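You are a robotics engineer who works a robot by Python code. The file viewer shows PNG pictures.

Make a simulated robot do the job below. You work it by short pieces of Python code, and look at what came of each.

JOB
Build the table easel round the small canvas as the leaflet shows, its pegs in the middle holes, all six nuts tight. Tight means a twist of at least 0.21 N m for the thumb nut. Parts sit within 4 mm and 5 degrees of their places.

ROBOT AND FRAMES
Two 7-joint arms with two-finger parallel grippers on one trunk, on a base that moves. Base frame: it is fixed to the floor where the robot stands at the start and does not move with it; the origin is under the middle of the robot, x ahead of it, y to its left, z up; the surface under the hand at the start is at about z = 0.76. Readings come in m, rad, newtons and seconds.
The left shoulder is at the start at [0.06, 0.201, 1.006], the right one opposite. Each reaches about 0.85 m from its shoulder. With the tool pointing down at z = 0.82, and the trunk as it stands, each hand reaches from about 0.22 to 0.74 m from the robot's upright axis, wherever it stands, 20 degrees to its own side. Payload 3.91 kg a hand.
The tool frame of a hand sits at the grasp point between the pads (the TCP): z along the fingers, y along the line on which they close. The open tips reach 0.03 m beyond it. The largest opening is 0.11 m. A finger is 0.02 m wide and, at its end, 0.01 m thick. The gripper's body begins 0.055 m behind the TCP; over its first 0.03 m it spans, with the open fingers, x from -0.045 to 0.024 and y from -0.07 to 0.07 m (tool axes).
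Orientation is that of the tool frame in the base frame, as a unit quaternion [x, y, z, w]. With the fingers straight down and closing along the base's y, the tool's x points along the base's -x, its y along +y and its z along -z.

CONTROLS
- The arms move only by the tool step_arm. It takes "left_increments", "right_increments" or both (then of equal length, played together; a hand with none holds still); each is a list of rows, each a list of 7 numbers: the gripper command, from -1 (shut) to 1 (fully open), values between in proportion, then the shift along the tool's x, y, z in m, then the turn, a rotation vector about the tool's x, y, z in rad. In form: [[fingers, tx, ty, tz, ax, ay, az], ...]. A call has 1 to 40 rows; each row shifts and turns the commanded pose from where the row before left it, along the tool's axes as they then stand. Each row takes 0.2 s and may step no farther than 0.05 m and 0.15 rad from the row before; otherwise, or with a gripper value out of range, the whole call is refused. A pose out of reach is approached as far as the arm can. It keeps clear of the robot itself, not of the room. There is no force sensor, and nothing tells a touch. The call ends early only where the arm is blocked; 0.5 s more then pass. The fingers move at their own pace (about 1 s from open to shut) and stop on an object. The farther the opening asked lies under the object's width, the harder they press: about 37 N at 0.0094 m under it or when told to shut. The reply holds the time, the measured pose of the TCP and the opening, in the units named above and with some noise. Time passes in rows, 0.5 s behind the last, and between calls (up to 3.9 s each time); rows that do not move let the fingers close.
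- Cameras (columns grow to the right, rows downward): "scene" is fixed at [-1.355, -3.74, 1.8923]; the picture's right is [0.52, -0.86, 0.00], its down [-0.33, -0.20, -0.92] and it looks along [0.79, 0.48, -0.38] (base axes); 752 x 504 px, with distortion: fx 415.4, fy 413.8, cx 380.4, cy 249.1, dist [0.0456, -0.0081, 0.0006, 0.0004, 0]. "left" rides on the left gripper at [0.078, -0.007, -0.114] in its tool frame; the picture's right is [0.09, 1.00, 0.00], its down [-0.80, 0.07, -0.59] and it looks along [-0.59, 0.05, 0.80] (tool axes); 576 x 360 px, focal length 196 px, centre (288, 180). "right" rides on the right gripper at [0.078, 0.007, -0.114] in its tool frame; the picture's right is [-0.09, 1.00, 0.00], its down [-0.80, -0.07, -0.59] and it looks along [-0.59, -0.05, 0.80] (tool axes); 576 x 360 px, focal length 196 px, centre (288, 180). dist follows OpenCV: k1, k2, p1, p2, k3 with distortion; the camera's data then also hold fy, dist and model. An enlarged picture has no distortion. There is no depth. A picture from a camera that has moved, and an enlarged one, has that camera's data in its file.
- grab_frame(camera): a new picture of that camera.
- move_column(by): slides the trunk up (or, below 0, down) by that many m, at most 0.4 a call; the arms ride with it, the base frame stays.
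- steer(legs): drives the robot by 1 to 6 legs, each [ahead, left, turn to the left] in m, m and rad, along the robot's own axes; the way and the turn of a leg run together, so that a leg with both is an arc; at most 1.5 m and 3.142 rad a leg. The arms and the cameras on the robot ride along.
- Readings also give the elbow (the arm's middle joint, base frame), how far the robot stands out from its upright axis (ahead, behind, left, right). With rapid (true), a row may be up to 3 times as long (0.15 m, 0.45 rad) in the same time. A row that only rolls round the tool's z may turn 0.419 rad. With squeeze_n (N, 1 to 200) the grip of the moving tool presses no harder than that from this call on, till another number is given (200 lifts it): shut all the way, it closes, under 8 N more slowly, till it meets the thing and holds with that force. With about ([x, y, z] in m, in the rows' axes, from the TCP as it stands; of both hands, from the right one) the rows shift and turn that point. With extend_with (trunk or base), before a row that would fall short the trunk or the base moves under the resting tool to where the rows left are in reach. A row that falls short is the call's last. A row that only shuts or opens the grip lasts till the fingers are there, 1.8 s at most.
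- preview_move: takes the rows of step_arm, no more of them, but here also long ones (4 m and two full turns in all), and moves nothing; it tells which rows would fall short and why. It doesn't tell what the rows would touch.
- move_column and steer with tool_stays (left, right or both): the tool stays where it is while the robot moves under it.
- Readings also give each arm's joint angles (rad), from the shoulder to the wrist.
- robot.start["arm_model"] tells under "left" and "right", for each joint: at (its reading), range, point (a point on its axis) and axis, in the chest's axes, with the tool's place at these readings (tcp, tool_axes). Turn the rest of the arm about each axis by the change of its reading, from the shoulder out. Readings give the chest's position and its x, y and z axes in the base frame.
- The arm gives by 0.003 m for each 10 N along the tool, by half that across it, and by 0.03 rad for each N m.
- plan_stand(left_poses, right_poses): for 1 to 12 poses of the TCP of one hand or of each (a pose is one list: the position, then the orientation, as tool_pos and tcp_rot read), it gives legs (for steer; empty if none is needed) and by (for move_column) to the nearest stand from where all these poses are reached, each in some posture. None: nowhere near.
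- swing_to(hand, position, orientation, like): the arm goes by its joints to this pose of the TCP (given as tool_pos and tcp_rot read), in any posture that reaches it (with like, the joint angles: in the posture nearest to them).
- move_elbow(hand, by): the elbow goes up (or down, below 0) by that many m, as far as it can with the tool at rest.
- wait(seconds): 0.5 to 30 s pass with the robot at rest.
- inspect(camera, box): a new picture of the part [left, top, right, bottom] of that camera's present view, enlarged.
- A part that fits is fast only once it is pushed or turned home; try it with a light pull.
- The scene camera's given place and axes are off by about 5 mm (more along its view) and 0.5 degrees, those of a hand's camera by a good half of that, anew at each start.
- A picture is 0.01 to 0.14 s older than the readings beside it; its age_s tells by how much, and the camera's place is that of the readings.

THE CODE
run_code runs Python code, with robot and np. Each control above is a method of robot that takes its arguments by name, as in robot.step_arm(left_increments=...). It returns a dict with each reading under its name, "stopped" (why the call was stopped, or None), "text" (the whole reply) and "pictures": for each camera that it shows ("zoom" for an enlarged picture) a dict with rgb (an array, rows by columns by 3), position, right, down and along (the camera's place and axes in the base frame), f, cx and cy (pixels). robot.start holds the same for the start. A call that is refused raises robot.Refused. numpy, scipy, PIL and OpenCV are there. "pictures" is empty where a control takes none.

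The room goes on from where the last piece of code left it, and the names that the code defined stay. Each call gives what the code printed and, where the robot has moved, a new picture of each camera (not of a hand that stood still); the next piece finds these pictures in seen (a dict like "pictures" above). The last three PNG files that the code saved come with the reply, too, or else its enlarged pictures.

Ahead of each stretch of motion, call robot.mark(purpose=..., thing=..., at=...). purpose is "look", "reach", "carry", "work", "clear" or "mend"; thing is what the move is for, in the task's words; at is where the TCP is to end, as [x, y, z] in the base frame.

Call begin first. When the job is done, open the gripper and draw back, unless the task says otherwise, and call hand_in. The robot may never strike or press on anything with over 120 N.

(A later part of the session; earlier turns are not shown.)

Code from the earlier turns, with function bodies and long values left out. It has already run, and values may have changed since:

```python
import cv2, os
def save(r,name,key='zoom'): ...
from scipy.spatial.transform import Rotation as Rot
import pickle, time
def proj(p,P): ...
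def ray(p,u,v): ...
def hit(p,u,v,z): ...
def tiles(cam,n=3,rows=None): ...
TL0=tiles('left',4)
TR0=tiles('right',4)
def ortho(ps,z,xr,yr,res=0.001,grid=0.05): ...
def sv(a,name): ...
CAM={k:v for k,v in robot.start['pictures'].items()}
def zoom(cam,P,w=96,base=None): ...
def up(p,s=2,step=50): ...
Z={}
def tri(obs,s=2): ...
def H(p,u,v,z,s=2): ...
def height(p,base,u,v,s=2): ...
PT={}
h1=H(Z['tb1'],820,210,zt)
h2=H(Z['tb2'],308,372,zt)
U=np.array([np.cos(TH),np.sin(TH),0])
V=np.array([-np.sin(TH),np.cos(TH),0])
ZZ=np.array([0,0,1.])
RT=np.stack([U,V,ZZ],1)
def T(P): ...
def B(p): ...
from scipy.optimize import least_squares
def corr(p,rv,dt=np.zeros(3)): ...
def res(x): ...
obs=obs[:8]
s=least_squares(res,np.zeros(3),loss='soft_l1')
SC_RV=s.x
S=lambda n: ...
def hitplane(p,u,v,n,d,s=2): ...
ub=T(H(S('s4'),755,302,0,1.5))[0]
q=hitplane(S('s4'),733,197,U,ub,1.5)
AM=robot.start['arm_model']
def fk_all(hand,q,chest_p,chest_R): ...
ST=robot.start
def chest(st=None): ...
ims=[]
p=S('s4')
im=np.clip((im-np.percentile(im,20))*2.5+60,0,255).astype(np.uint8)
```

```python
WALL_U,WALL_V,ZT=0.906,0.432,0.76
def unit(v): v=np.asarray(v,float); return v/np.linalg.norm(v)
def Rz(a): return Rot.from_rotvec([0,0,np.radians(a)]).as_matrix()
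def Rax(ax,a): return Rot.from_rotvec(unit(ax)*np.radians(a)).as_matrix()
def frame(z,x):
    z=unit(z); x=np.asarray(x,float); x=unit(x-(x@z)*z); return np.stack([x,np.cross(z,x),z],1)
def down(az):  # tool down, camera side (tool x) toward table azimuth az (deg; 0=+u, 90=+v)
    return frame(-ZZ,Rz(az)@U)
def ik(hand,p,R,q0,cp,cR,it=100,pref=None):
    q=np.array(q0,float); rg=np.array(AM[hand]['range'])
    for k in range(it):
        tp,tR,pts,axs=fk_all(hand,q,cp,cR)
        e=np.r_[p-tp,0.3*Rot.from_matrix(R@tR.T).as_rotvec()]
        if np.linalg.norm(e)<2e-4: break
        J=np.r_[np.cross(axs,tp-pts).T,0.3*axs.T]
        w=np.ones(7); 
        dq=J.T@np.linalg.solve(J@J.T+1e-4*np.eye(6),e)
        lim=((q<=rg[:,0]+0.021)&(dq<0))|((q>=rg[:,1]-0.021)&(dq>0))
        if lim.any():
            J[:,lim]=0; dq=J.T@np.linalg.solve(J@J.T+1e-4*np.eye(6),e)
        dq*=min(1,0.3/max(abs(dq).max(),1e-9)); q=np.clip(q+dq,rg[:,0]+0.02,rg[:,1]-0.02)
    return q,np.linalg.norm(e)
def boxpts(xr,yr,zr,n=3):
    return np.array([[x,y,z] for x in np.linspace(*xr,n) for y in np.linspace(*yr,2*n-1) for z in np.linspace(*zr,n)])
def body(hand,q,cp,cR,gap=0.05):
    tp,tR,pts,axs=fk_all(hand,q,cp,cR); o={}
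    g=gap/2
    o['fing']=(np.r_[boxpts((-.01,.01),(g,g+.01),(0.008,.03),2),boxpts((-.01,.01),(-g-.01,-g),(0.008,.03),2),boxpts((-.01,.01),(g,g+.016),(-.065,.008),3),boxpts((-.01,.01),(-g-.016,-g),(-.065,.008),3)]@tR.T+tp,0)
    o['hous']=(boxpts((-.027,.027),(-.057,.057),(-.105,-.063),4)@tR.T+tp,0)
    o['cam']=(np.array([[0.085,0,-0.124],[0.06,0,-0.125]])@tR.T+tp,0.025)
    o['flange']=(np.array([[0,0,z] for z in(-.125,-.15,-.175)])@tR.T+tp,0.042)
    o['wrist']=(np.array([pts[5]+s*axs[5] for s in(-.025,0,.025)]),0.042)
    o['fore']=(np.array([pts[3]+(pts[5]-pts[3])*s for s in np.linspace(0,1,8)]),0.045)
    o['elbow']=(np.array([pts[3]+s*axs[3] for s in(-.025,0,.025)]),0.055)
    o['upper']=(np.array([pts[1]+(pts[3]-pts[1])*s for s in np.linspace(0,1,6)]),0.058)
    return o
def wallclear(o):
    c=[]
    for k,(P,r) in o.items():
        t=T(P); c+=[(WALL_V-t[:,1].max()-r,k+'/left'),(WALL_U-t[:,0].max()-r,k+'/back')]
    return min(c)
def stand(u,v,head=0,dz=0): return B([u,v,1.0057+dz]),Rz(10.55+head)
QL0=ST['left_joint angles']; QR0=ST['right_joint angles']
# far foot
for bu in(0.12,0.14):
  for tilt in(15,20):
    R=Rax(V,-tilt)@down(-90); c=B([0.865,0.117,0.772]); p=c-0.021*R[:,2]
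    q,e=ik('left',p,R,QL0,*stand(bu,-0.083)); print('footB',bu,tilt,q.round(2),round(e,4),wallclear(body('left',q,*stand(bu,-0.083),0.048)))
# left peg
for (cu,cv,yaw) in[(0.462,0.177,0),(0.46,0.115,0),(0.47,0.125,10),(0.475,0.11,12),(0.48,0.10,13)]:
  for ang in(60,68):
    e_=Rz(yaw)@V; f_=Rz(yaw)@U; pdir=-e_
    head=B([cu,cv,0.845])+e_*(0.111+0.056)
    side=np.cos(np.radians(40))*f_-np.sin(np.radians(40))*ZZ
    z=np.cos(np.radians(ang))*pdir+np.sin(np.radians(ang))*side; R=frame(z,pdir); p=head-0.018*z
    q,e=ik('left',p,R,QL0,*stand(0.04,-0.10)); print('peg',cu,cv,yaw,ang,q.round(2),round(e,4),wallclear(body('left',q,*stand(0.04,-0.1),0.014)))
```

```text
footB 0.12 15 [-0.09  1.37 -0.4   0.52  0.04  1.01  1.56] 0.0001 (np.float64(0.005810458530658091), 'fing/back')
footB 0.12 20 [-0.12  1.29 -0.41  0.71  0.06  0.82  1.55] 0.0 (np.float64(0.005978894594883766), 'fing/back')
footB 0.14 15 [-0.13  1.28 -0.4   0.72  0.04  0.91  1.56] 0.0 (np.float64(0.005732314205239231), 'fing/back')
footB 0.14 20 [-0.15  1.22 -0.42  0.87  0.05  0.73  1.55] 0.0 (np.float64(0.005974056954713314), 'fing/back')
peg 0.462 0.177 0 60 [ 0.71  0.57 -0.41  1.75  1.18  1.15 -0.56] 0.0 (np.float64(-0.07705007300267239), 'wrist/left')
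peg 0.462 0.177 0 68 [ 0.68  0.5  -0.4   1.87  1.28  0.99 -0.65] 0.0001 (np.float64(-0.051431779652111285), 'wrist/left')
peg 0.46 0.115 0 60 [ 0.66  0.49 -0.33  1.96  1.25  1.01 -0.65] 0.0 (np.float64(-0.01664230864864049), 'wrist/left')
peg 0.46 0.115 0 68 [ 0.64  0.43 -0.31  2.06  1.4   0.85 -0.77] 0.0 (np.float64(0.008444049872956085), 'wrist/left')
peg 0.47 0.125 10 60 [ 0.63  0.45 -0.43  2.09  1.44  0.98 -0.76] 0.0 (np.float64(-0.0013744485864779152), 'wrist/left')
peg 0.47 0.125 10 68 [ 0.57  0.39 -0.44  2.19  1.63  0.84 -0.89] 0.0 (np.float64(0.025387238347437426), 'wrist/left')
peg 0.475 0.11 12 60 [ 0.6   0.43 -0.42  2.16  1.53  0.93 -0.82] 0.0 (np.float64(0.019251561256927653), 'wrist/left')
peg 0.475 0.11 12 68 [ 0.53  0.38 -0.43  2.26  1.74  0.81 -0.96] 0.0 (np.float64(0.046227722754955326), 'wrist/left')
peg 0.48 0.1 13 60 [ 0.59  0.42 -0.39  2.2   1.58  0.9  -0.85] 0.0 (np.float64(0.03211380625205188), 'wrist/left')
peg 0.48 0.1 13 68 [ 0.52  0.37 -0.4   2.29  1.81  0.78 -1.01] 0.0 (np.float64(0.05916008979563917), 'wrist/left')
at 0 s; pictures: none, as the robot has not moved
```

```python
lib=r'''
from scipy.ndimage import map_coordinates, gaussian_filter
class Geo:
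    def __init__(s): s.seg=[]; s.box=[]; s.cyl=[]
    def add_box(s,xr,yr,zr,edges=True,skip=()):
        lo=np.array([xr[0],yr[0],zr[0]]);hi=np.array([xr[1],yr[1],zr[1]])
        s.box.append(((lo+hi)/2,np.eye(3),(hi-lo)/2))
        if edges:
            for ax in range(3):
                o=[i for i in range(3) if i!=ax]
                for a in(0,1):
                    for b in(0,1):
                        if ('xyz'[o[0]]+'-+'[a]) in skip or ('xyz'[o[1]]+'-+'[b]) in skip: continue
                        p=lo.copy(); p[o[0]]=(lo,hi)[a][o[0]]; p[o[1]]=(lo,hi)[b][o[1]]; q=p.copy(); q[ax]=hi[ax]; s.seg.append((p,q))
        return s
    def rect(s,xr,yr,z):
        c=[np.array([xr[i],yr[j],z]) for i,j in[(0,0),(1,0),(1,1),(0,1)]]
        for i in range(4): s.seg.append((c[i],c[(i+1)%4]))
        return s
    def circle(s,c,n,r,k=16):
        n=unit(n); a=unit(np.cross(n,[0.3,0.5,0.81])); b=np.cross(n,a); r=r*(1+np.pi**2/(3*k*k))
        P=[np.array(c)+r*(np.cos(t)*a+np.sin(t)*b) for t in np.arange(k+1)*2*np.pi/k]
        for i in range(k): s.seg.append((P[i],P[i+1]))
        return s
    def cylinder(s,a,b,r): s.cyl.append((np.array(a,float),np.array(b,float),r)); return s
    def at(s,p,R):
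        g=Geo(); g.seg=[(R@a+p,R@b+p) for a,b in s.seg]; g.box=[(R@c+p,R@Q,h) for c,Q,h in s.box]; g.cyl=[(R@a+p,R@b+p,r) for a,b,r in s.cyl]; return g
    def __add__(s,o):
        g=Geo(); g.seg=s.seg+o.seg; g.box=s.box+o.box; g.cyl=s.cyl+o.cyl; return g
    def occ(s):
        g=Geo(); g.box=list(s.box); return g
    def segs(s,eye):
        out=list(s.seg)
        for a,b,r in s.cyl:
            ax=unit(b-a); w=eye-a; w=w-(w@ax)*ax; d=np.linalg.norm(w); w/=d; n=np.cross(ax,w); c=r/d; sn=np.sqrt(max(0,1-c*c))
            for sg in(1,-1):
                o=r*(c*w+sg*sn*n); out.append((a+o,b+o))
        return np.array(out)
def visible(P,eye,boxes,shr=0.0003):
    ok=np.ones(len(P),bool)
    for c,R,h in boxes:
        o=(eye-c)@R; d=(P-eye)@R; d=np.where(abs(d)<1e-12,1e-12,d); hh=np.maximum(h-shr,1e-5)
        t1=(-hh-o)/d; t2=(hh-o)/d; tn=np.minimum(t1,t2).max(1); tf=np.maximum(t1,t2).min(1)
        ok&=~((tn<tf)&(tn<1)&(tf>0))
    return ok
def hand_occ(p,R,gap):
    g=Geo(); h=gap/2
    g.add_box((-.03,.0275),(-.062,.062),(-.112,-.060),False)
    for sg in(1,-1):
        g.add_box((-.0112,.0112),sorted((sg*(h-.001),sg*(h+.0115))),(-.06,.0312),False)
        g.add_box((-.0112,.0112),sorted((sg*(h-.001),sg*(h+.0175))),(-.06,.011),False)
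        g.add_box((-.014,.014),sorted((sg*(h-.002),sg*(h+.018))),(-.07,-.052),False)
    return g.at(p,R)
def samples(g,p,step=9,extra=()):
    S_=g.segs(p['position']); uv,z=proj(p,S_); I=[];F=[]
    L3=np.linalg.norm(S_[:,1]-S_[:,0],axis=1)
    for i in range(len(S_)):
        if z[i].max()<0.02: continue
        n=int(np.clip(L3[i]*p['f']/max(z[i].mean(),0.08)/step,1,150))
        I+= [i]*n; F+=list((np.arange(n)+.5)/n)
    I=np.array(I,int);F=np.array(F); P=S_[I,0]+(S_[I,1]-S_[I,0])*F[:,None]
    q,z=proj(p,P); h,w=p['rgb'].shape[:2]
    ok=(z>0.02)&(q[:,0]>4)&(q[:,0]<w-4)&(q[:,1]>4)&(q[:,1]<h-4)
    I,F,P,q=I[ok],F[ok],P[ok],q[ok]
    ok=visible(P,p['position'],list(g.box)+list(extra)); I,F,P,q=I[ok],F[ok],P[ok],q[ok]
    d=S_[I,1]-S_[I,0]; d/=np.linalg.norm(d,axis=1)[:,None]
    t=proj(p,P+d*1e-4)[0]-q; t/=np.linalg.norm(t,axis=1)[:,None]+1e-12
    return I,F,P,q,t
def search(p,q,t,rng,thr=3.0):
    if '_s' not in p: p['_s']=gaussian_filter(p['rgb'].astype(np.float32),(0.7,0.7,0))
    n=np.c_[-t[:,1],t[:,0]]; k=np.arange(-rng-1,rng+1.01,0.5); prof=0
    for a in(-1.5,0,1.5):
        X=q[:,None,:]+k[None,:,None]*n[:,None,:]+a*t[:,None,:]-0.5
        prof=prof+np.stack([map_coordinates(p['_s'][...,c],[X[...,1],X[...,0]],order=1,mode='nearest') for c in range(3)],-1)/3
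    G=np.linalg.norm(prof[:,2:]-prof[:,:-2],axis=-1); kk=k[1:-1]
    pk=(G[:,1:-1]>=G[:,:-2])&(G[:,1:-1]>G[:,2:])&(G[:,1:-1]>thr)
    sc=np.where(pk,np.sqrt(G[:,1:-1])*np.exp(-0.5*(kk[1:-1]/(0.8*rng))**2),0); j=sc.argmax(1)+1; r=np.arange(len(q)); ok=sc.max(1)>0
    a,b,c=G[r,j-1],G[r,j],G[r,j+1]; off=kk[j]+0.25*(a-c)/np.minimum(a-2*b+c,-1e-6)
    return q+off[:,None]*n,n,ok
def fit(model,x0,free,pics,camf=None,rngs=(12,6,3,2),prior=None,step=9,quiet=False):
    # model(x,p)->Geo ; camf(x,p)->picture with corrected pose ; x: dict
    x=dict(x0); camf=camf or (lambda x,p:p); prior=prior or {}
    for rng in rngs:
        M=[]
        for p in pics:
            pc=camf(x,p); g=model(x,p)
            I,F,P,q,t=samples(g,pc,step,hocc(pc))
            if len(I)==0: continue
            if '_s' not in p: p['_s']=gaussian_filter(p['rgb'].astype(np.float32),(0.7,0.7,0))
            tg,n,ok=search(p,q,t,rng)
            if ok.any(): M.append((p,I[ok],F[ok],tg[ok],n[ok]))
        def rr(v,pr=True):
            y=dict(x); y.update(zip(free,v)); out=[]; cache={}
            for p,I,F,tg,n in M:
                pc=camf(y,p); key=p.get('shot',id(p))
                if key not in cache: cache[key]=model(y,p).segs(pc['position'])
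                S_=cache[key]; P=S_[I,0]+(S_[I,1]-S_[I,0])*F[:,None]
                out.append(((proj(pc,P)[0]-tg)*n).sum(1))
            return np.concatenate(out)
        v=np.array([x[k] for k in free],float); sc=max(0.5,rng/6)
        for it in range(4):
            r=rr(v); J=np.stack([(rr(v+1e-6*np.eye(len(v))[i])-r)/1e-6 for i in range(len(v))],1)
            dv=np.zeros(len(v))
            W=np.zeros(len(v)); v0=v.copy()
            for i,k in enumerate(free):
                if k in prior: W[i]=1/prior[k]**2*4; v0[i]=x0[k]
            for k in range(8):
                w=1/(1+((r+J@dv)/sc)**2); A=J.T@(J*w[:,None])+np.diag(W)+1e-6*np.eye(len(v))
                dv=-np.linalg.solve(A,J.T@(w*r)+W*(v-v0))
            v=v+dv
            if abs(J@dv).max()<0.05: break
        x.update(zip(free,map(float,v)))
    r=rr(v); sd=np.sqrt(np.diag(np.linalg.inv(A)))
    if not quiet: print('fit n=%d med|r|=%.2f in1px=%.2f '%(len(r),np.median(abs(r)),(abs(r)<1).mean())+' '.join('%s=%.4f(%.4f)'%(k,x[k],s_) for k,s_ in zip(free,sd)))
    return x
def hocc(p):
    if 'hand' not in p: return []
    tp,tR=tool_from_cam(p); return hand_occ(tp,tR,p['gap']).box
def draw(p,g,s=2,col=(0,255,0),im=None,pc=None):
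    pc=pc or p
    im=up(p,s) if im is None else im
    I,F,P,q,t=samples(g,pc,5,hocc(pc))
    for w in q*s-0.5: cv2.circle(im,(int(round(w[0]*8)),int(round(w[1]*8))),6,col,-1,cv2.LINE_AA,3)
    return im
def mosaic(ims,nc=2):
    ims=list(ims)
    while len(ims)%nc: ims.append(np.zeros_like(ims[0]))
    return np.vstack([np.hstack(ims[i:i+nc]) for i in range(0,len(ims),nc)])
def camR(p): return np.stack([p['right'],p['down'],p['along']],1)
def orth(R): u,_,vt=np.linalg.svd(R); return u@vt
def nominal(hand):
    sg=1 if hand=='left' else -1
    a=np.radians(36.45); b=np.radians(4.99)*sg
    al=np.array([-np.sin(a),0,np.cos(a)]); dn=np.array([-np.cos(a),0,-np.sin(a)]); Q=Rot.from_rotvec([0,0,-b]).as_matrix()
    return Q@np.array([0.0783,0,-0.114]), Q@np.stack([[0,1,0],dn,al],1)
MOUNT={h:nominal(h) for h in('left','right')}
def tool_from_cam(p):
    t,Q=MOUNT[p['hand']]; R=orth(camR(p))@Q.T; return p['position']-R@t,R
'''
exec(lib); open('lib1.py','w').write(lib)
for h in MOUNT: print(MOUNT[h])
for k,p in Z.items():
    if p['rgb'].shape[1]==576:
        p['hand']='left' if p['position'][1]>0 else 'right'; p['gap']=0.11; p['shot']=p['hand']+'0'
for h,L in(('left',TL0),('right',TR0)):
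    for p in L: p.update(hand=h,gap=0.11,shot=h+'0')
    print(tool_from_cam(L[0]))
D=dict(fL=0.259,fW=0.0325,fH=0.022,fS=0.105,fM=0.0152,fT=0.026,
       tL=0.2435,tW=0.0437,tH=0.013,S=0.1002,hole=0.0076,tO=0.0062,mO=0.0185,mhL=0.025,mhW=0.013)
def g_foot(d=D):
    g=Geo().add_box((-d['fL']/2,d['fL']/2),(-d['fW']/2,d['fW']/2),(0,d['fH'])); m=d['fM']/2; g.rect((-m,m),(-m,m),d['fH'])
    for sg in(1,-1): g.cylinder([sg*d['fS'],0,d['fH']+.001],[sg*d['fS'],0,d['fH']+d['fT']-.002],0.003)
    return g
def pose(x,n): return B([x[n+'u'],x[n+'v'],x.get(n+'z',x.get('zt',ZT))]), RT@Rot.from_euler('zyx',[x[n+'a'],0,0]).as_matrix()@Rot.from_rotvec([x.get(n+'r',0),x.get(n+'p',0),0]).as_matrix()
x=dict(D,Au=0.4615,Av=0.2775,Aa=0.007,zt=0.76)
x=fit(lambda x,p:g_foot(x).at(*pose(x,'A')),x,['Au','Av','Aa','fL','fW','fH','fS','fM'],TL0[:8]+[Z['fa1'],Z['fa2']])
g=g_foot(x).at(*pose(x,'A'))
sv(draw(Z['fa1'],g),'a.png'); sv(draw(Z['fa2'],g),'b.png')
```

```text
(array([ 0.078 , -0.0068, -0.114 ]), array([[ 0.087 , -0.8013, -0.5919],
       [ 0.9962,  0.07  ,  0.0517],
       [ 0.    , -0.5941,  0.8044]]))
(array([ 0.078 ,  0.0068, -0.114 ]), array([[-0.087 , -0.8013, -0.5919],
       [ 0.9962, -0.07  , -0.0517],
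       [ 0.    , -0.5941,  0.8044]]))
(array([0.4284, 0.1297, 1.0317]), array([[-1.    ,  0.0003,  0.0004],
       [ 0.0003,  1.    , -0.0005],
       [-0.0004, -0.0005, -1.    ]]))
(array([ 0.3979, -0.2014,  0.9998]), array([[-1.    ,  0.0002, -0.0001],
       [ 0.0002,  1.    , -0.0001],
       [ 0.0001, -0.0001, -1.    ]]))
fit n=464 med|r|=0.11 in1px=0.98 Au=0.4619(0.0001) Av=0.2775(0.0001) Aa=0.0080(0.0003) fL=0.2589(0.0003) fW=0.0337(0.0001) fH=0.0209(0.0001) fS=0.1048(0.0001) fM=0.0149(0.0002)
at 0 s; pictures: a.png, b.png
```

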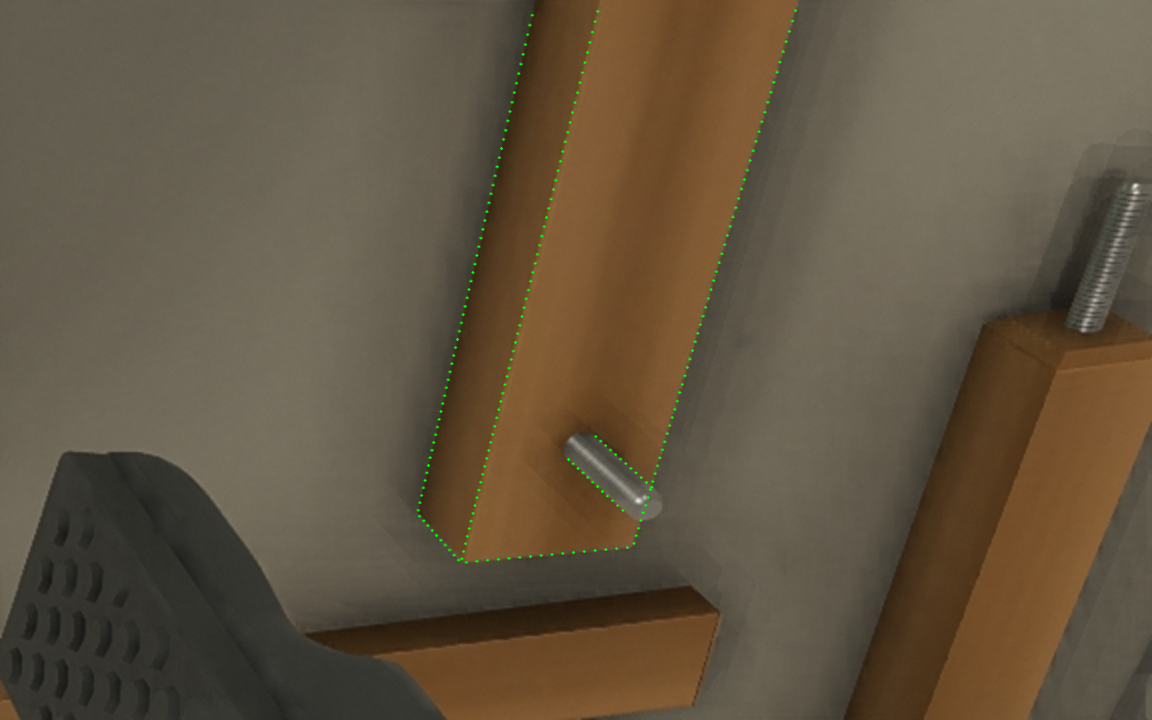

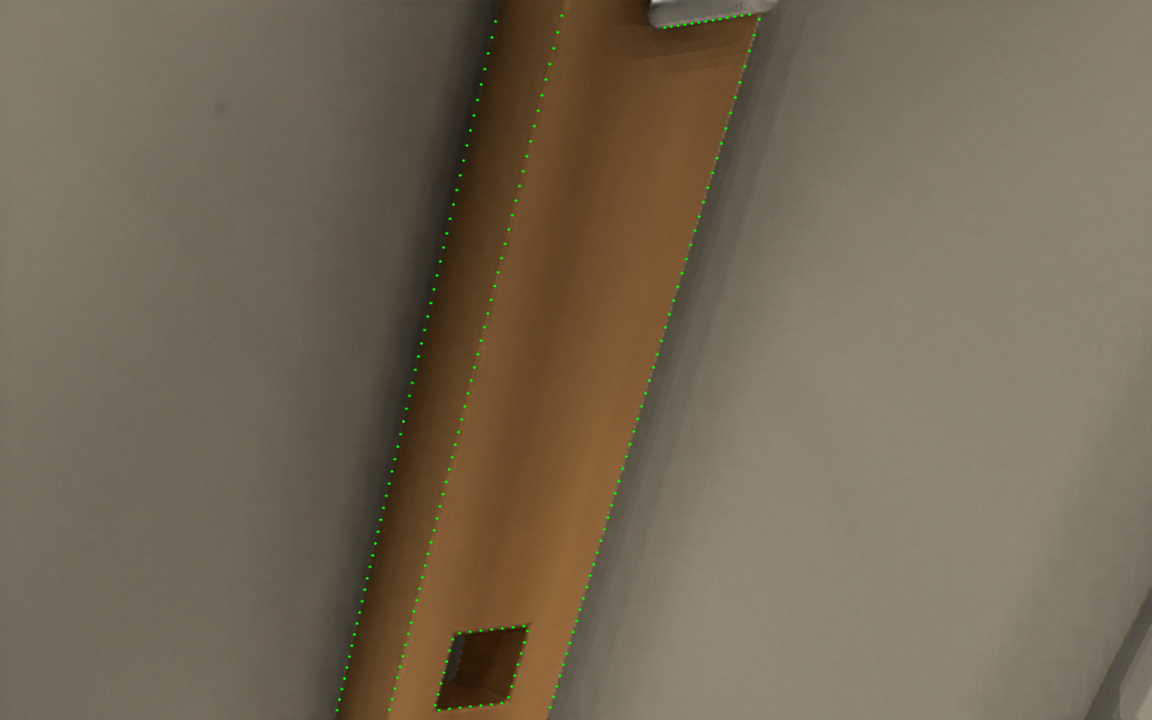

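```python
lib2=r'''
def g_cross(d):
    g=Geo().add_box((-d['cL']/2,d['cL']/2),(-d['cW']/2,d['cW']/2),(0,d['cH']))
    for sg in(1,-1): g.circle([sg*d['S'],0,d['cH']],ZZ,d['hole']/2,12)
    return g
def g_top(d):
    g=Geo().add_box((-d['tL']/2,d['tL']/2),(d['tF'],d['tB']),(0,d['tH']))
    for sg in(1,-1): g.circle([sg*d['S'],0,d['tH']],ZZ,d['hole']/2,12)
    return g.rect((-d['mhL']/2,d['mhL']/2),(d['mO']-d['mhW']/2,d['mO']+d['mhW']/2),d['tH'])
def g_ledge(d):
    g=Geo().add_box((-d['lL']/2,d['lL']/2),(d['lF'],d['lB']),(0,d['lH'])); h=d['lS']/2
    for sg in(1,-1): g.rect((sg*d['S']-h,sg*d['S']+h),(-h,h),d['lH'])
    g.rect((-d['mhL']/2,d['mhL']/2),(d['mO']-d['mhW']/2,d['mO']+d['mhW']/2),d['lH'])
    return g.add_box((-d['pL']/2,d['pL']/2),(d['pF'],d['pB']),(d['lH'],d['lH']+d['pH']),skip=('z-',))
def g_upr(d):   # x along the length from the shoulder to the stud; holes along y
    w=d['uW']/2; t=d['uT']/2
    g=Geo().add_box((0,d['uL']),(-w,w),(-w,w)).add_box((-d['uTL'],0),(-t,t),(-t,t),skip=('x+',))
    g.add_box((d['uL'],d['uL']+0.003),(-w+.002,w-.002),(-w+.002,w-.002),False)
    g.cylinder([d['uL']+.004,0,0],[d['uL']+0.026,0,0],0.003)
    for k in(-1,0,1):
        for sg in(1,-1): g.circle([d['uH']+k*d['uD'],sg*w,0],[0,1,0],d['uh']/2,10)
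    return g
def g_mast(d): return Geo().add_box((-d['mL']/2,d['mL']/2),(-d['mW']/2,d['mW']/2),(0,d['mH']))
def g_canvas(d): return Geo().add_box((-d['vW']/2,d['vW']/2),(-d['vH']/2,d['vH']/2),(0,d['vT']))
def g_nut(d):
    g=Geo().circle([0,0,d['nH']],ZZ,d['nR'],24).circle([0,0,d['nH']],ZZ,d['nh'],10)
    return g
def g_clamp(d):  # as it lies: lip up; y toward the mast hole
    g=Geo().add_box((-d['kL']/2,d['kL']/2),(d['kF'],d['kB']),(0,d['kH'])).rect((-d['khL']/2,d['khL']/2),(-d['khW']/2,d['khW']/2),d['kH'])
    return g.add_box((-d['kL']/2,d['kL']/2),(d['kF'],d['kF']+d['kpW']),(d['kH'],d['kH']+d['kpH']),skip=('z-',))
def g_table(d):
    g=Geo(); z=0
    g.seg+=[(np.array([d['e_f'],-0.65,0]),np.array([d['e_f'],0.42,0]))]
    return g
KIND=dict(A=g_foot,B=g_foot,C1=g_cross,C2=g_cross,TB=g_top,LD=g_ledge,UA=g_upr,UB=g_upr,M=g_mast,CV=g_canvas,K=g_clamp,N1=g_nut,N2=g_nut,N3=g_nut,N4=g_nut,N5=g_nut,N6=g_nut)
def part(x,n):
    p,R=pose(x,n)
    if n in('UA','UB') and n+'z' not in x: p=p+ZZ*x['uW']/2
    return KIND[n](x).at(p,R)
def parts(x,names):
    g=Geo()
    for n in names: g=g+part(x,n)
    return g
def camfix(x,p):
    k=p['shot']
    if k+'rx' not in x: return p
    return corr(p,[x[k+'rx'],x[k+'ry'],x[k+'rz']],np.array([x[k+'tx'],x[k+'ty'],x[k+'tz']]))
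def c6(k): return [k+s for s in('rx','ry','rz','tx','ty','tz')]
def uva(n): return [n+'u',n+'v',n+'a']
def whole(ps):
    # stitch tiles of one shot into one picture
    p0=ps[0]; f=p0['f']; k=f/196.1; W,Hh=int(round(576*k)),int(round(360*k)); im=np.zeros((Hh,W,3),np.uint8)
    for p in ps:
        l=int(round(W/2-p['cx'])); t=int(round(Hh/2-p['cy'])); im[t:t+360,l:l+576]=p['rgb']
    q={a:b for a,b in p0.items() if a!='_s'}; q.update(rgb=im,cx=W/2,cy=Hh/2); return q
def show(p,g,name=None,box=None,s=None,pc=None,flip=False):
    q={a:b for a,b in (pc or p).items() if a!='_s'}; q['rgb']=p['rgb']
    if box is not None:
        l,t,r,b=[int(v) for v in box]; l=max(l,0); t=max(t,0); q['rgb']=p['rgb'][t:b,l:r]; q['cx']=q['cx']-l; q['cy']=q['cy']-t
    s=s or min(1400/q['rgb'].shape[1],1000/q['rgb'].shape[0])
    im=cv2.resize(q['rgb'],None,fx=s,fy=s,interpolation=cv2.INTER_AREA if s<1 else cv2.INTER_CUBIC)
    if g is not None:
        I,F,P,uv,t=samples(g,q,6/s,hocc(q))
        for w in uv*s-0.5: cv2.circle(im,(int(round(w[0]*8)),int(round(w[1]*8))),7,(0,255,0),-1,cv2.LINE_AA,3)
    if flip: im=im[::-1,::-1].copy()
    if name: sv(im,name)
    return im
'''
exec(lib2); open('lib2.py','w').write(lib2)
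L0=whole(TL0); R0=whole(TR0)
X=dict(x); X.update(cL=0.2435,cW=0.03,cH=0.011,tF=-0.0156,tB=0.028,lL=0.2435,lF=-0.0165,lB=0.030,lH=0.023,lS=0.023,pL=0.165,pF=-0.0165,pB=-0.009,pH=0.009,
 uW=0.022,uL=0.284,uT=0.014,uTL=0.02,uH=0.078,uD=0.029,uh=0.006,mL=0.245,mW=0.024,mH=0.012,vW=0.168,vH=0.138,vT=0.016,nH=0.014,nR=0.0135,nh=0.003,
 kL=0.0535,kF=-0.035,kB=0.013,kH=0.0197,khL=0.025,khW=0.0128,kpW=0.006,kpH=0.009,e_f=0.312)
def setp(n,P,a): t=T(np.r_[P[:2],0]); X[n+'u'],X[n+'v'],X[n+'a']=t[0],t[1],np.radians(a)
X.update(Bu=0.865,Bv=0.1163,Ba=np.radians(90))
setp('TB',(h1+h2)/2,-90)
hc=(PT['ld_h1']+PT['ld_h3'])/2; a=np.degrees(np.arctan2(*(PT['ld_m3']-PT['ld_h2'])[[1,0]])); 
aa=np.degrees(np.arctan2(*(PT['ld_h3']-PT['ld_h2'])[[1,0]])); print(aa)
setp('LD',hc+0.1002*Rz(aa)@np.array([1,0,0]),aa-10.55)
setp('CV',np.array([0.6385+0.7401+0.002,0.2895+0.4776+0.002])/2,-89.6)
setp('K',np.array([0.528,-0.5075]),49.6-10.55+180)
X.update(UAu=0.844,UAv=0.3885,UAa=np.radians(182.4),UBu=0.527,UBv=-0.588,UBa=np.radians(90.8))
X.update(C1u=0.598,C1v=-0.312,C1a=np.radians(92),C2u=0.66,C2v=-0.255,C2a=np.radians(92),Mu=0.635,Mv=0.208,Ma=np.radians(94))
for n,(a,b) in dict(N1=(0.7332,0.0622),N2=(0.47,-0.298),N3=(0.474,-0.5018),N4=(0.3433,-0.5432),N5=(0.642,-0.475)).items(): X[n+'u'],X[n+'v'],X[n+'a']=a,b,0
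ALL=['A','B','C1','C2','TB','LD','UA','UB','M','CV','K','N1','N2','N3','N4','N5']
show(L0,parts(X,ALL),'a.png',box=(0,0,2304,1000)); show(R0,parts(X,ALL),'b.png',box=(0,200,2304,1200))
```

```text
23.69555161745528
at 0 s; pictures: a.png, b.png
```

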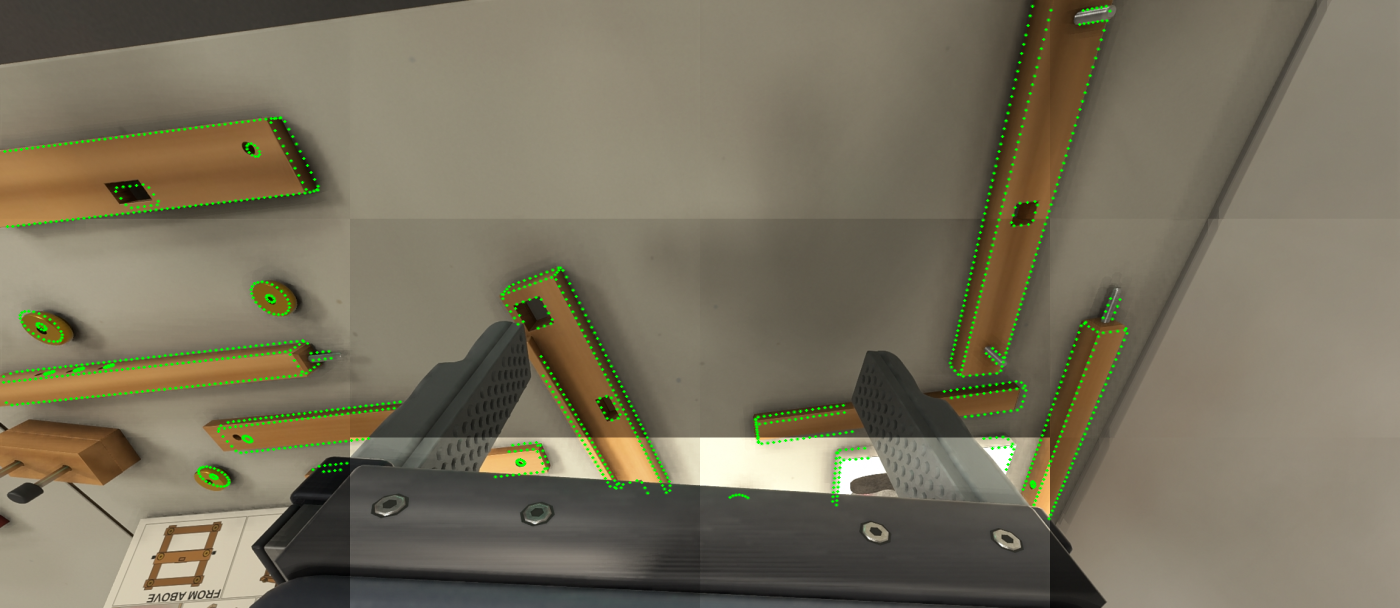

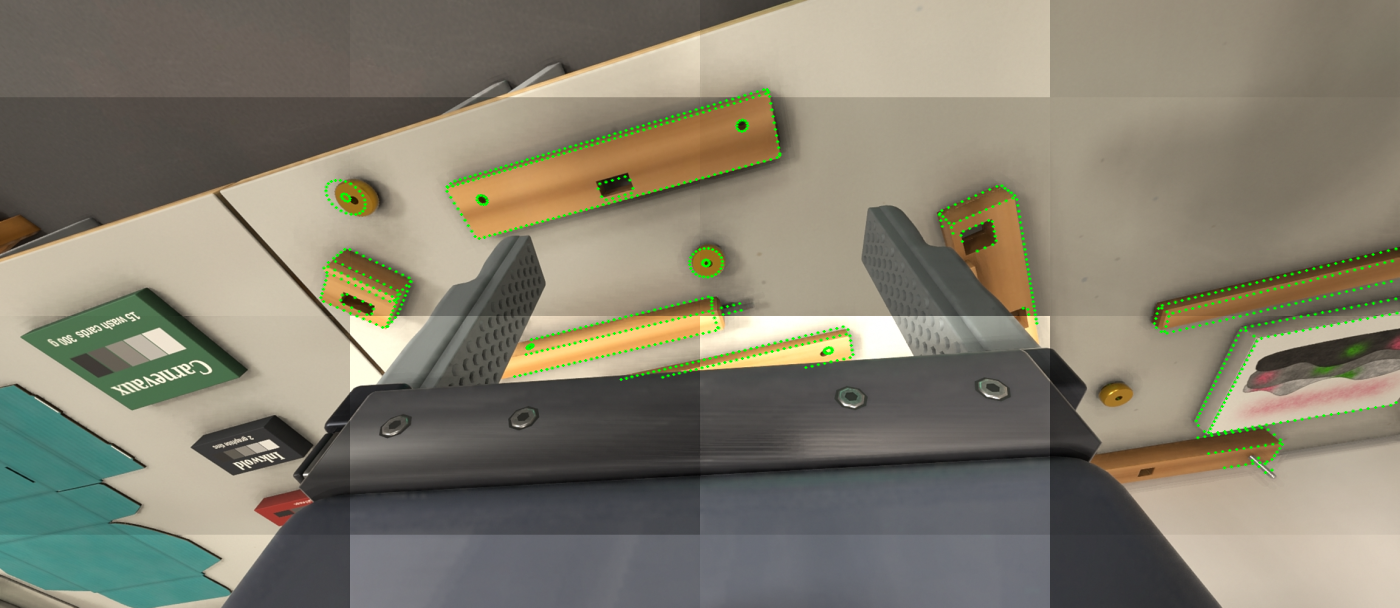

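```python
def hand_occ(p,R,gap):
    g=Geo(); h=gap/2
    g.add_box((-.03,.0255),(-.057,.057),(-.112,-.055),False)
    for sg in(1,-1):
        g.add_box((-.0112,.0112),sorted((sg*(h-.0015),sg*(h+.0115))),(-.06,.0312),False)
        g.add_box((-.0112,.0112),sorted((sg*(h-.0015),sg*(h+.0175))),(-.06,.011),False)
        g.add_box((-.012,.012),sorted((sg*(h-.002),sg*(h+.015))),(-.07,-.052),False)
    return g.at(p,R)
PL=TL0[:12]+[p for p in Z.values() if p.get('hand')=='left']; PR=TR0[:12]+[p for p in Z.values() if p.get('hand')=='right']
for k in c6('right0')+c6('left0'): X[k]=0.
X.update(C1v=-0.322,C1u=0.599,UBu=0.529,N4v=-0.535,N3u=0.478,N3v=-0.505,Mu=0.637)
t0=time.time()
for n in ['C1','C2','UA','UB','M','CV']:
    X=fit(lambda x,p:part(x,n),X,uva(n),PL,rngs=(16,8,4))
for n in ['TB','LD','K','B']:
    X=fit(lambda x,p:part(x,n),X,uva(n),PR,rngs=(12,6,4))
for n,P in [('N1',PR),('N2',PR),('N3',PL),('N4',PR),('N5',PL)]:
    X=fit(lambda x,p:part(x,n),X,uva(n)[:2],P,rngs=(12,6,4),step=5)
print(time.time()-t0)
show(L0,parts(X,ALL),'a.png',box=(0,0,2304,1000)); show(R0,parts(X,ALL),'b.png',box=(0,200,2304,1200))
```

```text
fit n=181 med|r|=0.21 in1px=0.96 C1u=0.5982(0.0001) C1v=-0.3242(0.0002) C1a=1.5738(0.0010)
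fit n=73 med|r|=0.75 in1px=0.58 C2u=0.6562(0.0003) C2v=-0.2571(0.0002) C2a=1.5526(0.0025)
fit n=365 med|r|=0.22 in1px=0.95 UAu=0.8423(0.0001) UAv=0.3872(0.0001) UAa=3.1837(0.0005)
fit n=458 med|r|=0.20 in1px=0.91 UBu=0.5271(0.0001) UBv=-0.5888(0.0002) UBa=1.5783(0.0003)
fit n=239 med|r|=0.45 in1px=0.90 Mu=0.6330(0.0001) Mv=0.2022(0.0001) Ma=1.6229(0.0006)
fit n=95 med|r|=0.75 in1px=0.63 CVu=0.7479(0.0002) CVv=0.2524(0.0001) CVa=-1.5620(0.0021)
fit n=686 med|r|=0.27 in1px=0.93 TBu=0.3731(0.0000) TBv=-0.3458(0.0000) TBa=-1.5711(0.0002)
fit n=190 med|r|=0.25 in1px=0.88 LDu=0.5971(0.0001) LDv=-0.0669(0.0001) LDa=0.2343(0.0009)
fit n=276 med|r|=0.55 in1px=0.63 Ku=0.4267(0.0000) Kv=-0.5959(0.0001) Ka=3.8222(0.0021)
fit n=311 med|r|=0.08 in1px=0.96 Bu=0.8666(0.0001) Bv=0.1158(0.0001) Ba=1.5738(0.0017)
fit n=54 med|r|=0.63 in1px=0.78 N1u=0.7345(0.0002) N1v=0.0643(0.0002)
fit n=30 med|r|=0.58 in1px=0.83 N2u=0.4712(0.0002) N2v=-0.2964(0.0002)
fit n=60 med|r|=0.46 in1px=0.82 N3u=0.4771(0.0001) N3v=-0.5049(0.0001)
fit n=76 med|r|=0.66 in1px=0.62 N4u=0.3466(0.0001) N4v=-0.5384(0.0001)
fit n=56 med|r|=1.18 in1px=0.46 N5u=0.6416(0.0002) N5v=-0.4726(0.0002)
1.5222673416137695
at 0 s; pictures: a.png, b.png
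```

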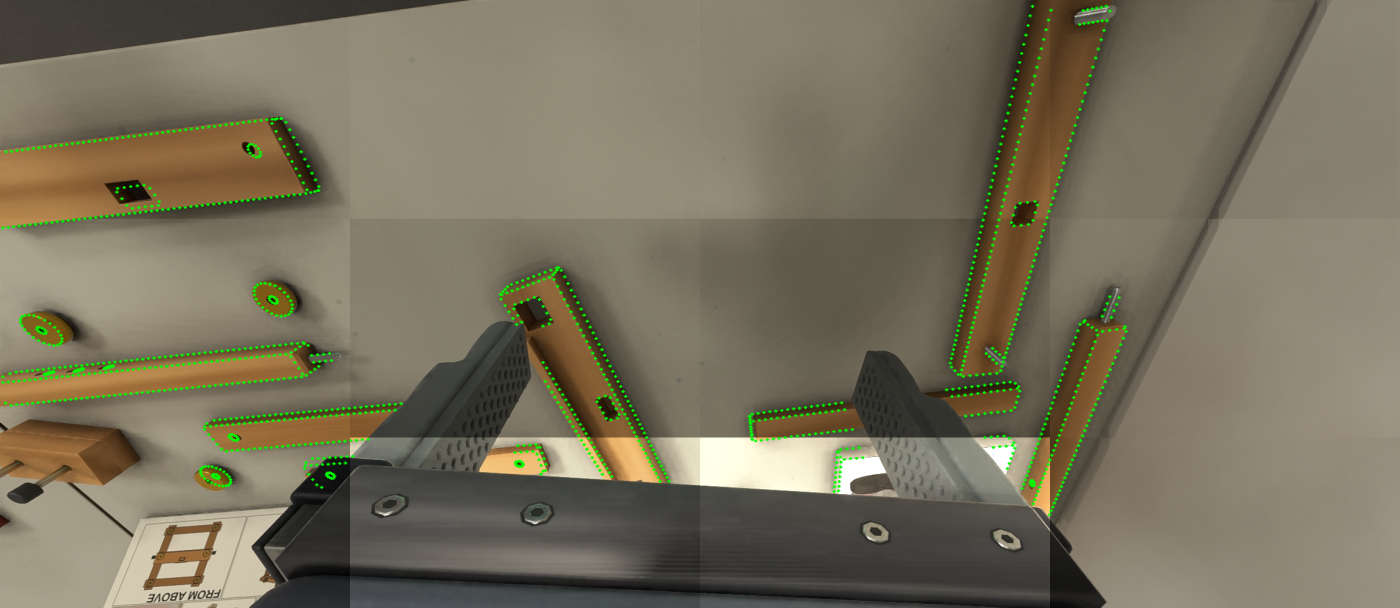

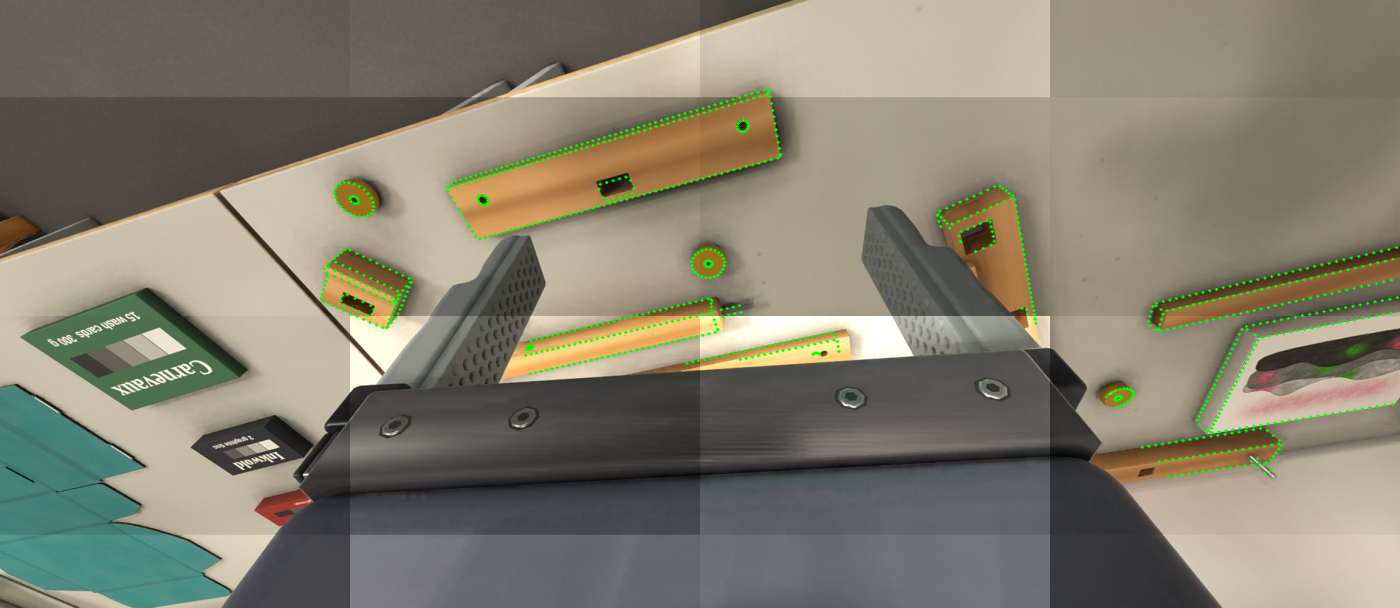

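```python
t0=time.time()
X['mO']=0.0172; X['nR']=0.013
pr={k:0.005 for k in c6('left0')[:3]+c6('right0')[:3]}; pr.update({k:0.003 for k in c6('left0')[3:]+c6('right0')[3:]})
big=['A','B','C1','TB','LD','UA','UB','M','CV','K']
fr=sum([uva(n) for n in big],[])+sum([uva(n)[:2] for n in['N1','N2','N3','N4','N5']],[])
X=fit(lambda x,p:parts(x,big+['N1','N2','N3','N4','N5']),X,fr+c6('left0')+c6('right0'),PL+PR,camf=camfix,rngs=(14,8,5),prior=pr,quiet=True)
dims='fL fW fH fS fM tL tF tB tH S hole mO mhL mhW cW cH cL lL lF lB lH lS pL pB pH uW uL uH uD mL mW mH vW vH vT nH nR nh kL kF kB kH khL khW kpW kpH'.split()
pr.update({k:0.003 for k in dims})
X=fit(lambda x,p:parts(x,big+['N1','N2','N3','N4','N5']),X,fr+c6('left0')+c6('right0')+dims,PL+PR,camf=camfix,rngs=(8,5,3,2),prior=pr)
print(time.time()-t0)
show(L0,parts(X,ALL),'a.png',box=(0,0,2304,1000),pc=camfix(X,L0)); show(R0,parts(X,ALL),'b.png',box=(0,200,2304,1200),pc=camfix(X,R0))
```

```text
fit n=5196 med|r|=0.11 in1px=0.97 Au=0.4624(0.0013) Av=0.2781(0.0013) Aa=0.0091(0.0018) Bu=0.8666(0.0016) Bv=0.1191(0.0015) Ba=1.5696(0.0025) C1u=0.5961(0.0013) C1v=-0.3135(0.0013) C1a=1.5692(0.0019) TBu=0.3719(0.0012) TBv=-0.3433(0.0012) TBa=-1.5717(0.0017) LDu=0.5961(0.0012) LDv=-0.0635(0.0012) LDa=0.2336(0.0018) UAu=0.8427(0.0018) UAv=0.3890(0.0017) UAa=3.1860(0.0019) UBu=0.5251(0.0014) UBv=-0.5812(0.0017) UBa=1.5756(0.0017) Mu=0.6330(0.0013) Mv=0.2049(0.0013) Ma=1.6186(0.0018) CVu=0.7473(0.0015) CVv=0.2527(0.0014) CVa=-1.5655(0.0019) Ku=0.4250(0.0014) Kv=-0.5913(0.0014) Ka=3.8256(0.0026) N1u=0.7355(0.0014) N1v=0.0679(0.0013) N2u=0.4710(0.0012) N2v=-0.2940(0.0012) N3u=0.4763(0.0013) N3v=-0.4961(0.0014) N4u=0.3464(0.0013) N4v=-0.5368(0.0014) N5u=0.6386(0.0014) N5v=-0.4646(0.0015) left0rx=0.0068(0.0005) left0ry=-0.0007(0.0009) left0rz=0.0000(0.0017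) left0tx=0.0001(0.0011) left0ty=-0.0015(0.0011) left0tz=-0.0023(0.0007) right0rx=0.0019(0.0003) right0ry=0.0020(0.0008) right0rz=0.0002(0.0017) right0tx=-0.0001(0.0011) right0ty=0.0015(0.0011) right0tz=0.0004(0.0006) fL=0.2586(0.0005) fW=0.0336(0.0001) fH=0.0209(0.0001) fS=0.1047(0.0002) fM=0.0149(0.0001) tL=0.2429(0.0004) tF=-0.0149(0.0001) tB=0.0288(0.0001) tH=0.0134(0.0001) S=0.0996(0.0002) hole=0.0074(0.0001) mO=0.0165(0.0001) mhL=0.0250(0.0001) mhW=0.0130(0.0001) cW=0.0297(0.0001) cH=0.0113(0.0001) cL=0.2483(0.0006) lL=0.2429(0.0005) lF=-0.0178(0.0001) lB=0.0288(0.0001) lH=0.0235(0.0001) lS=0.0230(0.0001) pL=0.1650(0.0015) pB=-0.0094(0.0001) pH=0.0140(0.0002) uW=0.0218(0.0000) uL=0.2838(0.0011) uH=0.0784(0.0011) uD=0.0292(0.0003) mL=0.2424(0.0005) mW=0.0237(0.0001) mH=0.0114(0.0001) vW=0.1684(0.0004) vH=0.1381(0.0003) vT=0.0173(0.0001) nH=0.0134(0.0002) nR=0.0130(0.0000) nh=0.0032(0.0001) kL=0.0533(0.0001) kF=-0.0328(0.0002) kB=0.0142(0.0002) kH=0.0205(0.0001) khL=0.0250(0.0002) khW=0.0128(0.0002) kpW=0.0055(0.0001) kpH=0.0079(0.0001)
21.422617197036743
at 0 s; pictures: a.png, b.png
```

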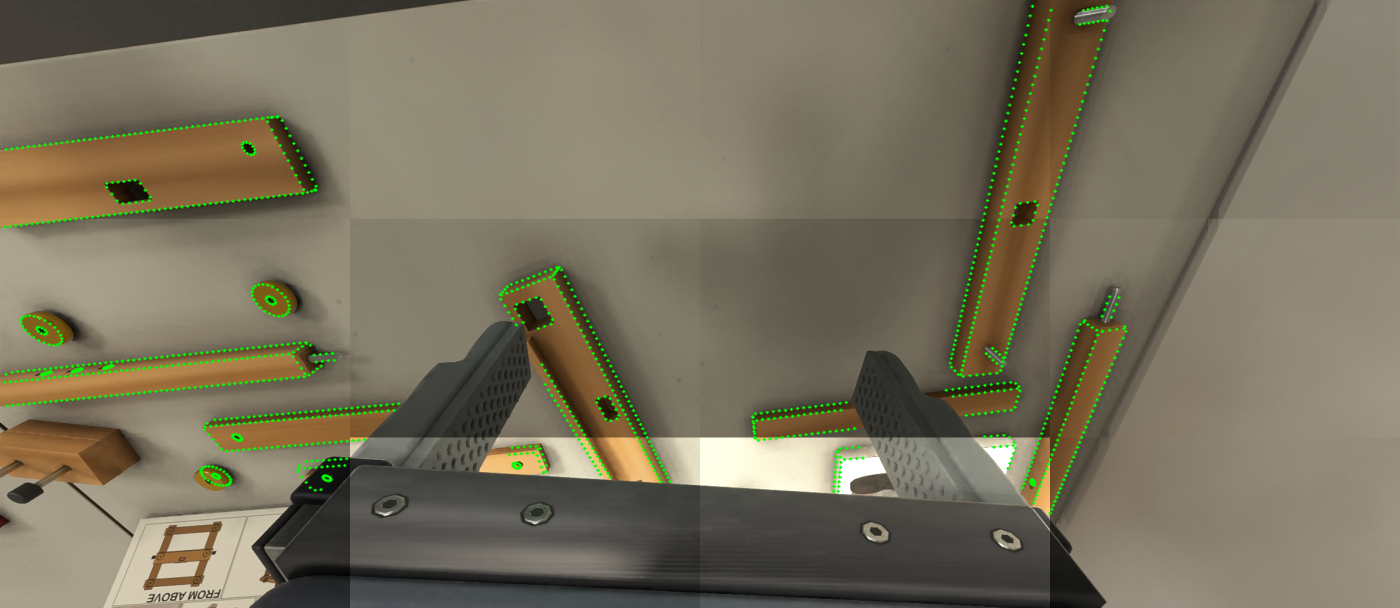

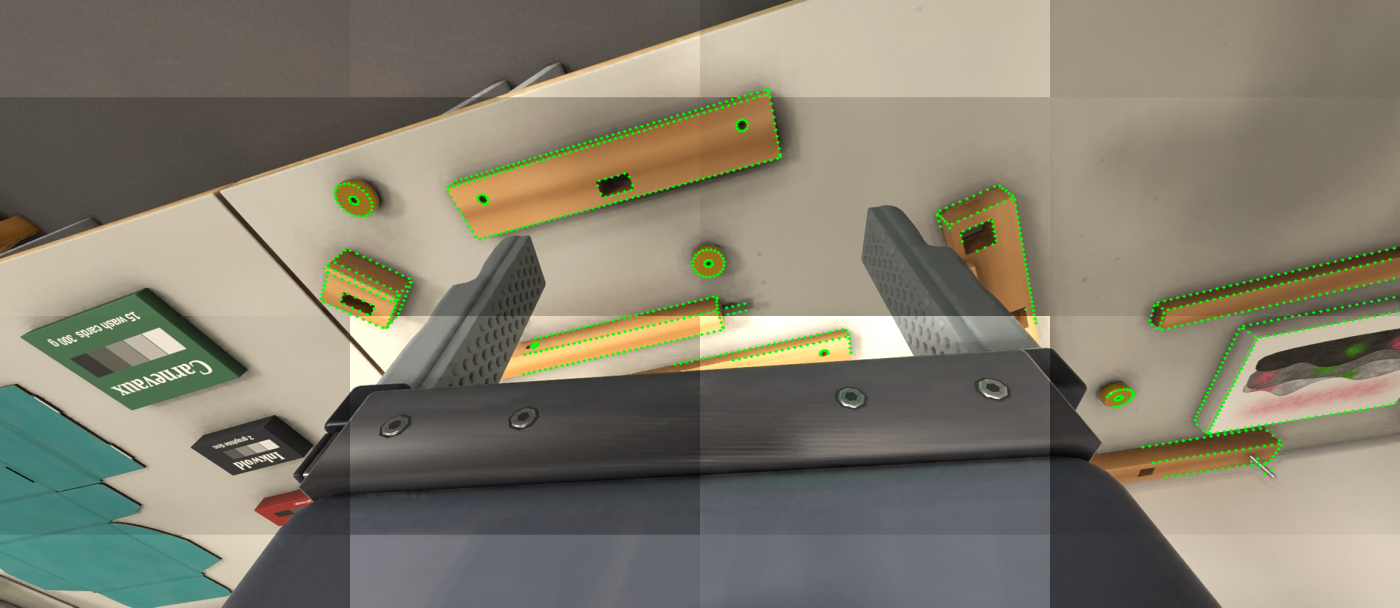

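```python
pickle.dump(X,open('X0.pkl','wb'))
def g_fingers(x,gap):
    g=Geo(); h=gap/2+x.get('dg',0); w=x.get('fw',0.01); zt=0.03
    for sg in(1,-1):
        y=sg*h
        g.seg+=[(np.array([-w,y,-0.05]),np.array([-w,y,zt-.002])),(np.array([w,y,-0.05]),np.array([w,y,zt-.002])),(np.array([-w+.002,y,zt]),np.array([w-.002,y,zt]))]
    return g
FP={}
ims=[]
for h in('left','right'):
    tp,tR=tool_from_cam(dict(CAM[h],hand=h))
    FP[h]=[zoom(h,tp+tR@np.array([0,sg*0.058,0.012]),96) for sg in(1,-1)]
    for p in FP[h]: ims.append(draw(p,g_fingers({},0.11).at(tp,tR),1.25))
sv(mosaic(ims),'a.png')
```

```text
at 0 s; pictures: a.png
```

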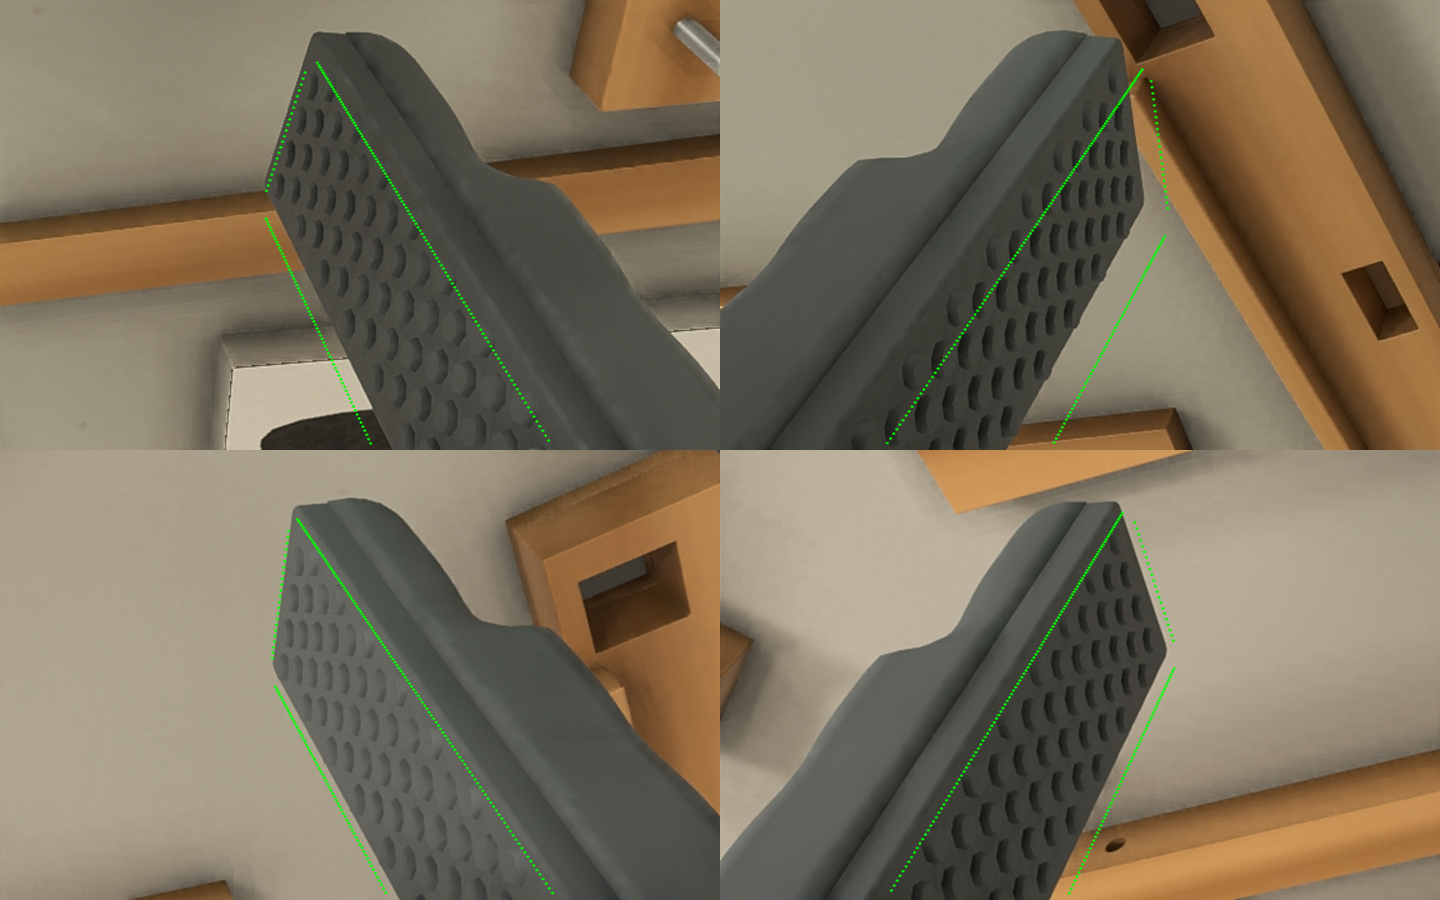

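```python
def g_fingers(x,gap):
    g=Geo(); h=gap/2+x.get('dg',0); w=x.get('fw',0.01); zt=0.03
    for sg in(1,-1):
        y=sg*h
        g.seg+=[(np.array([-w,y,-0.03]),np.array([-w,y,zt-.002])),(np.array([w,y,-0.03]),np.array([w,y,zt-.002])),(np.array([-w+.002,y,zt]),np.array([w-.002,y,zt])),(np.array([w,y+sg*.0008,zt]),np.array([w,y+sg*.0025,zt]))]
    return g
def mountfix(x,p,hand=None):
    h=hand or p['hand']; tp,tR=tool_from_cam(dict(p,hand=h))
    return corr(p,tR@np.array([x[h+'rx'],x[h+'ry'],x[h+'rz']]),tR@np.array([x[h+'tx'],x[h+'ty'],x[h+'tz']]))
Y=dict(dg=0,fw=0.01)
for h in('left','right'):
    tp,tR=tool_from_cam(dict(CAM[h],hand=h)); rv=tR.T@np.array([X[h+'0'+k] for k in('rx','ry','rz')])
    Y.update(zip(c6(h),list(rv)+[0,0,0]))
    for p in FP[h]: p['h_']=h
Y['lefttx']=-0.002; Y['leftty']=0.002
def fm(x,p): return g_fingers(x,0.11).at(*tool_from_cam(dict(p,hand=p['h_'])))
prm={k:0.001 for k in c6('left')[:3]+c6('right')[:3]}; prm.update({k:0.003 for k in c6('left')[3:]+c6('right')[3:]}); prm.update(dg=0.0003,fw=0.0005)
Y=fit(fm,Y,c6('left')+c6('right')+['dg','fw'],FP['left']+FP['right'],camf=lambda x,p:mountfix(x,p,p['h_']),rngs=(14,8,4,3),prior=prm,step=5)
ims=[draw(p,fm(Y,p),1.25,pc=mountfix(Y,p,p['h_'])) for p in FP['left']+FP['right']]
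sv(mosaic(ims),'a.png')
```

```text
fit n=634 med|r|=0.19 in1px=0.87 leftrx=-0.0066(0.0004) leftry=-0.0006(0.0004) leftrz=0.0000(0.0005) lefttx=-0.0022(0.0002) leftty=0.0020(0.0001) lefttz=-0.0018(0.0004) rightrx=-0.0022(0.0003) rightry=0.0015(0.0004) rightrz=-0.0000(0.0004) righttx=-0.0020(0.0002) rightty=-0.0000(0.0001) righttz=0.0013(0.0004) dg=0.0000(0.0001) fw=0.0099(0.0000)
at 0 s; pictures: a.png
```

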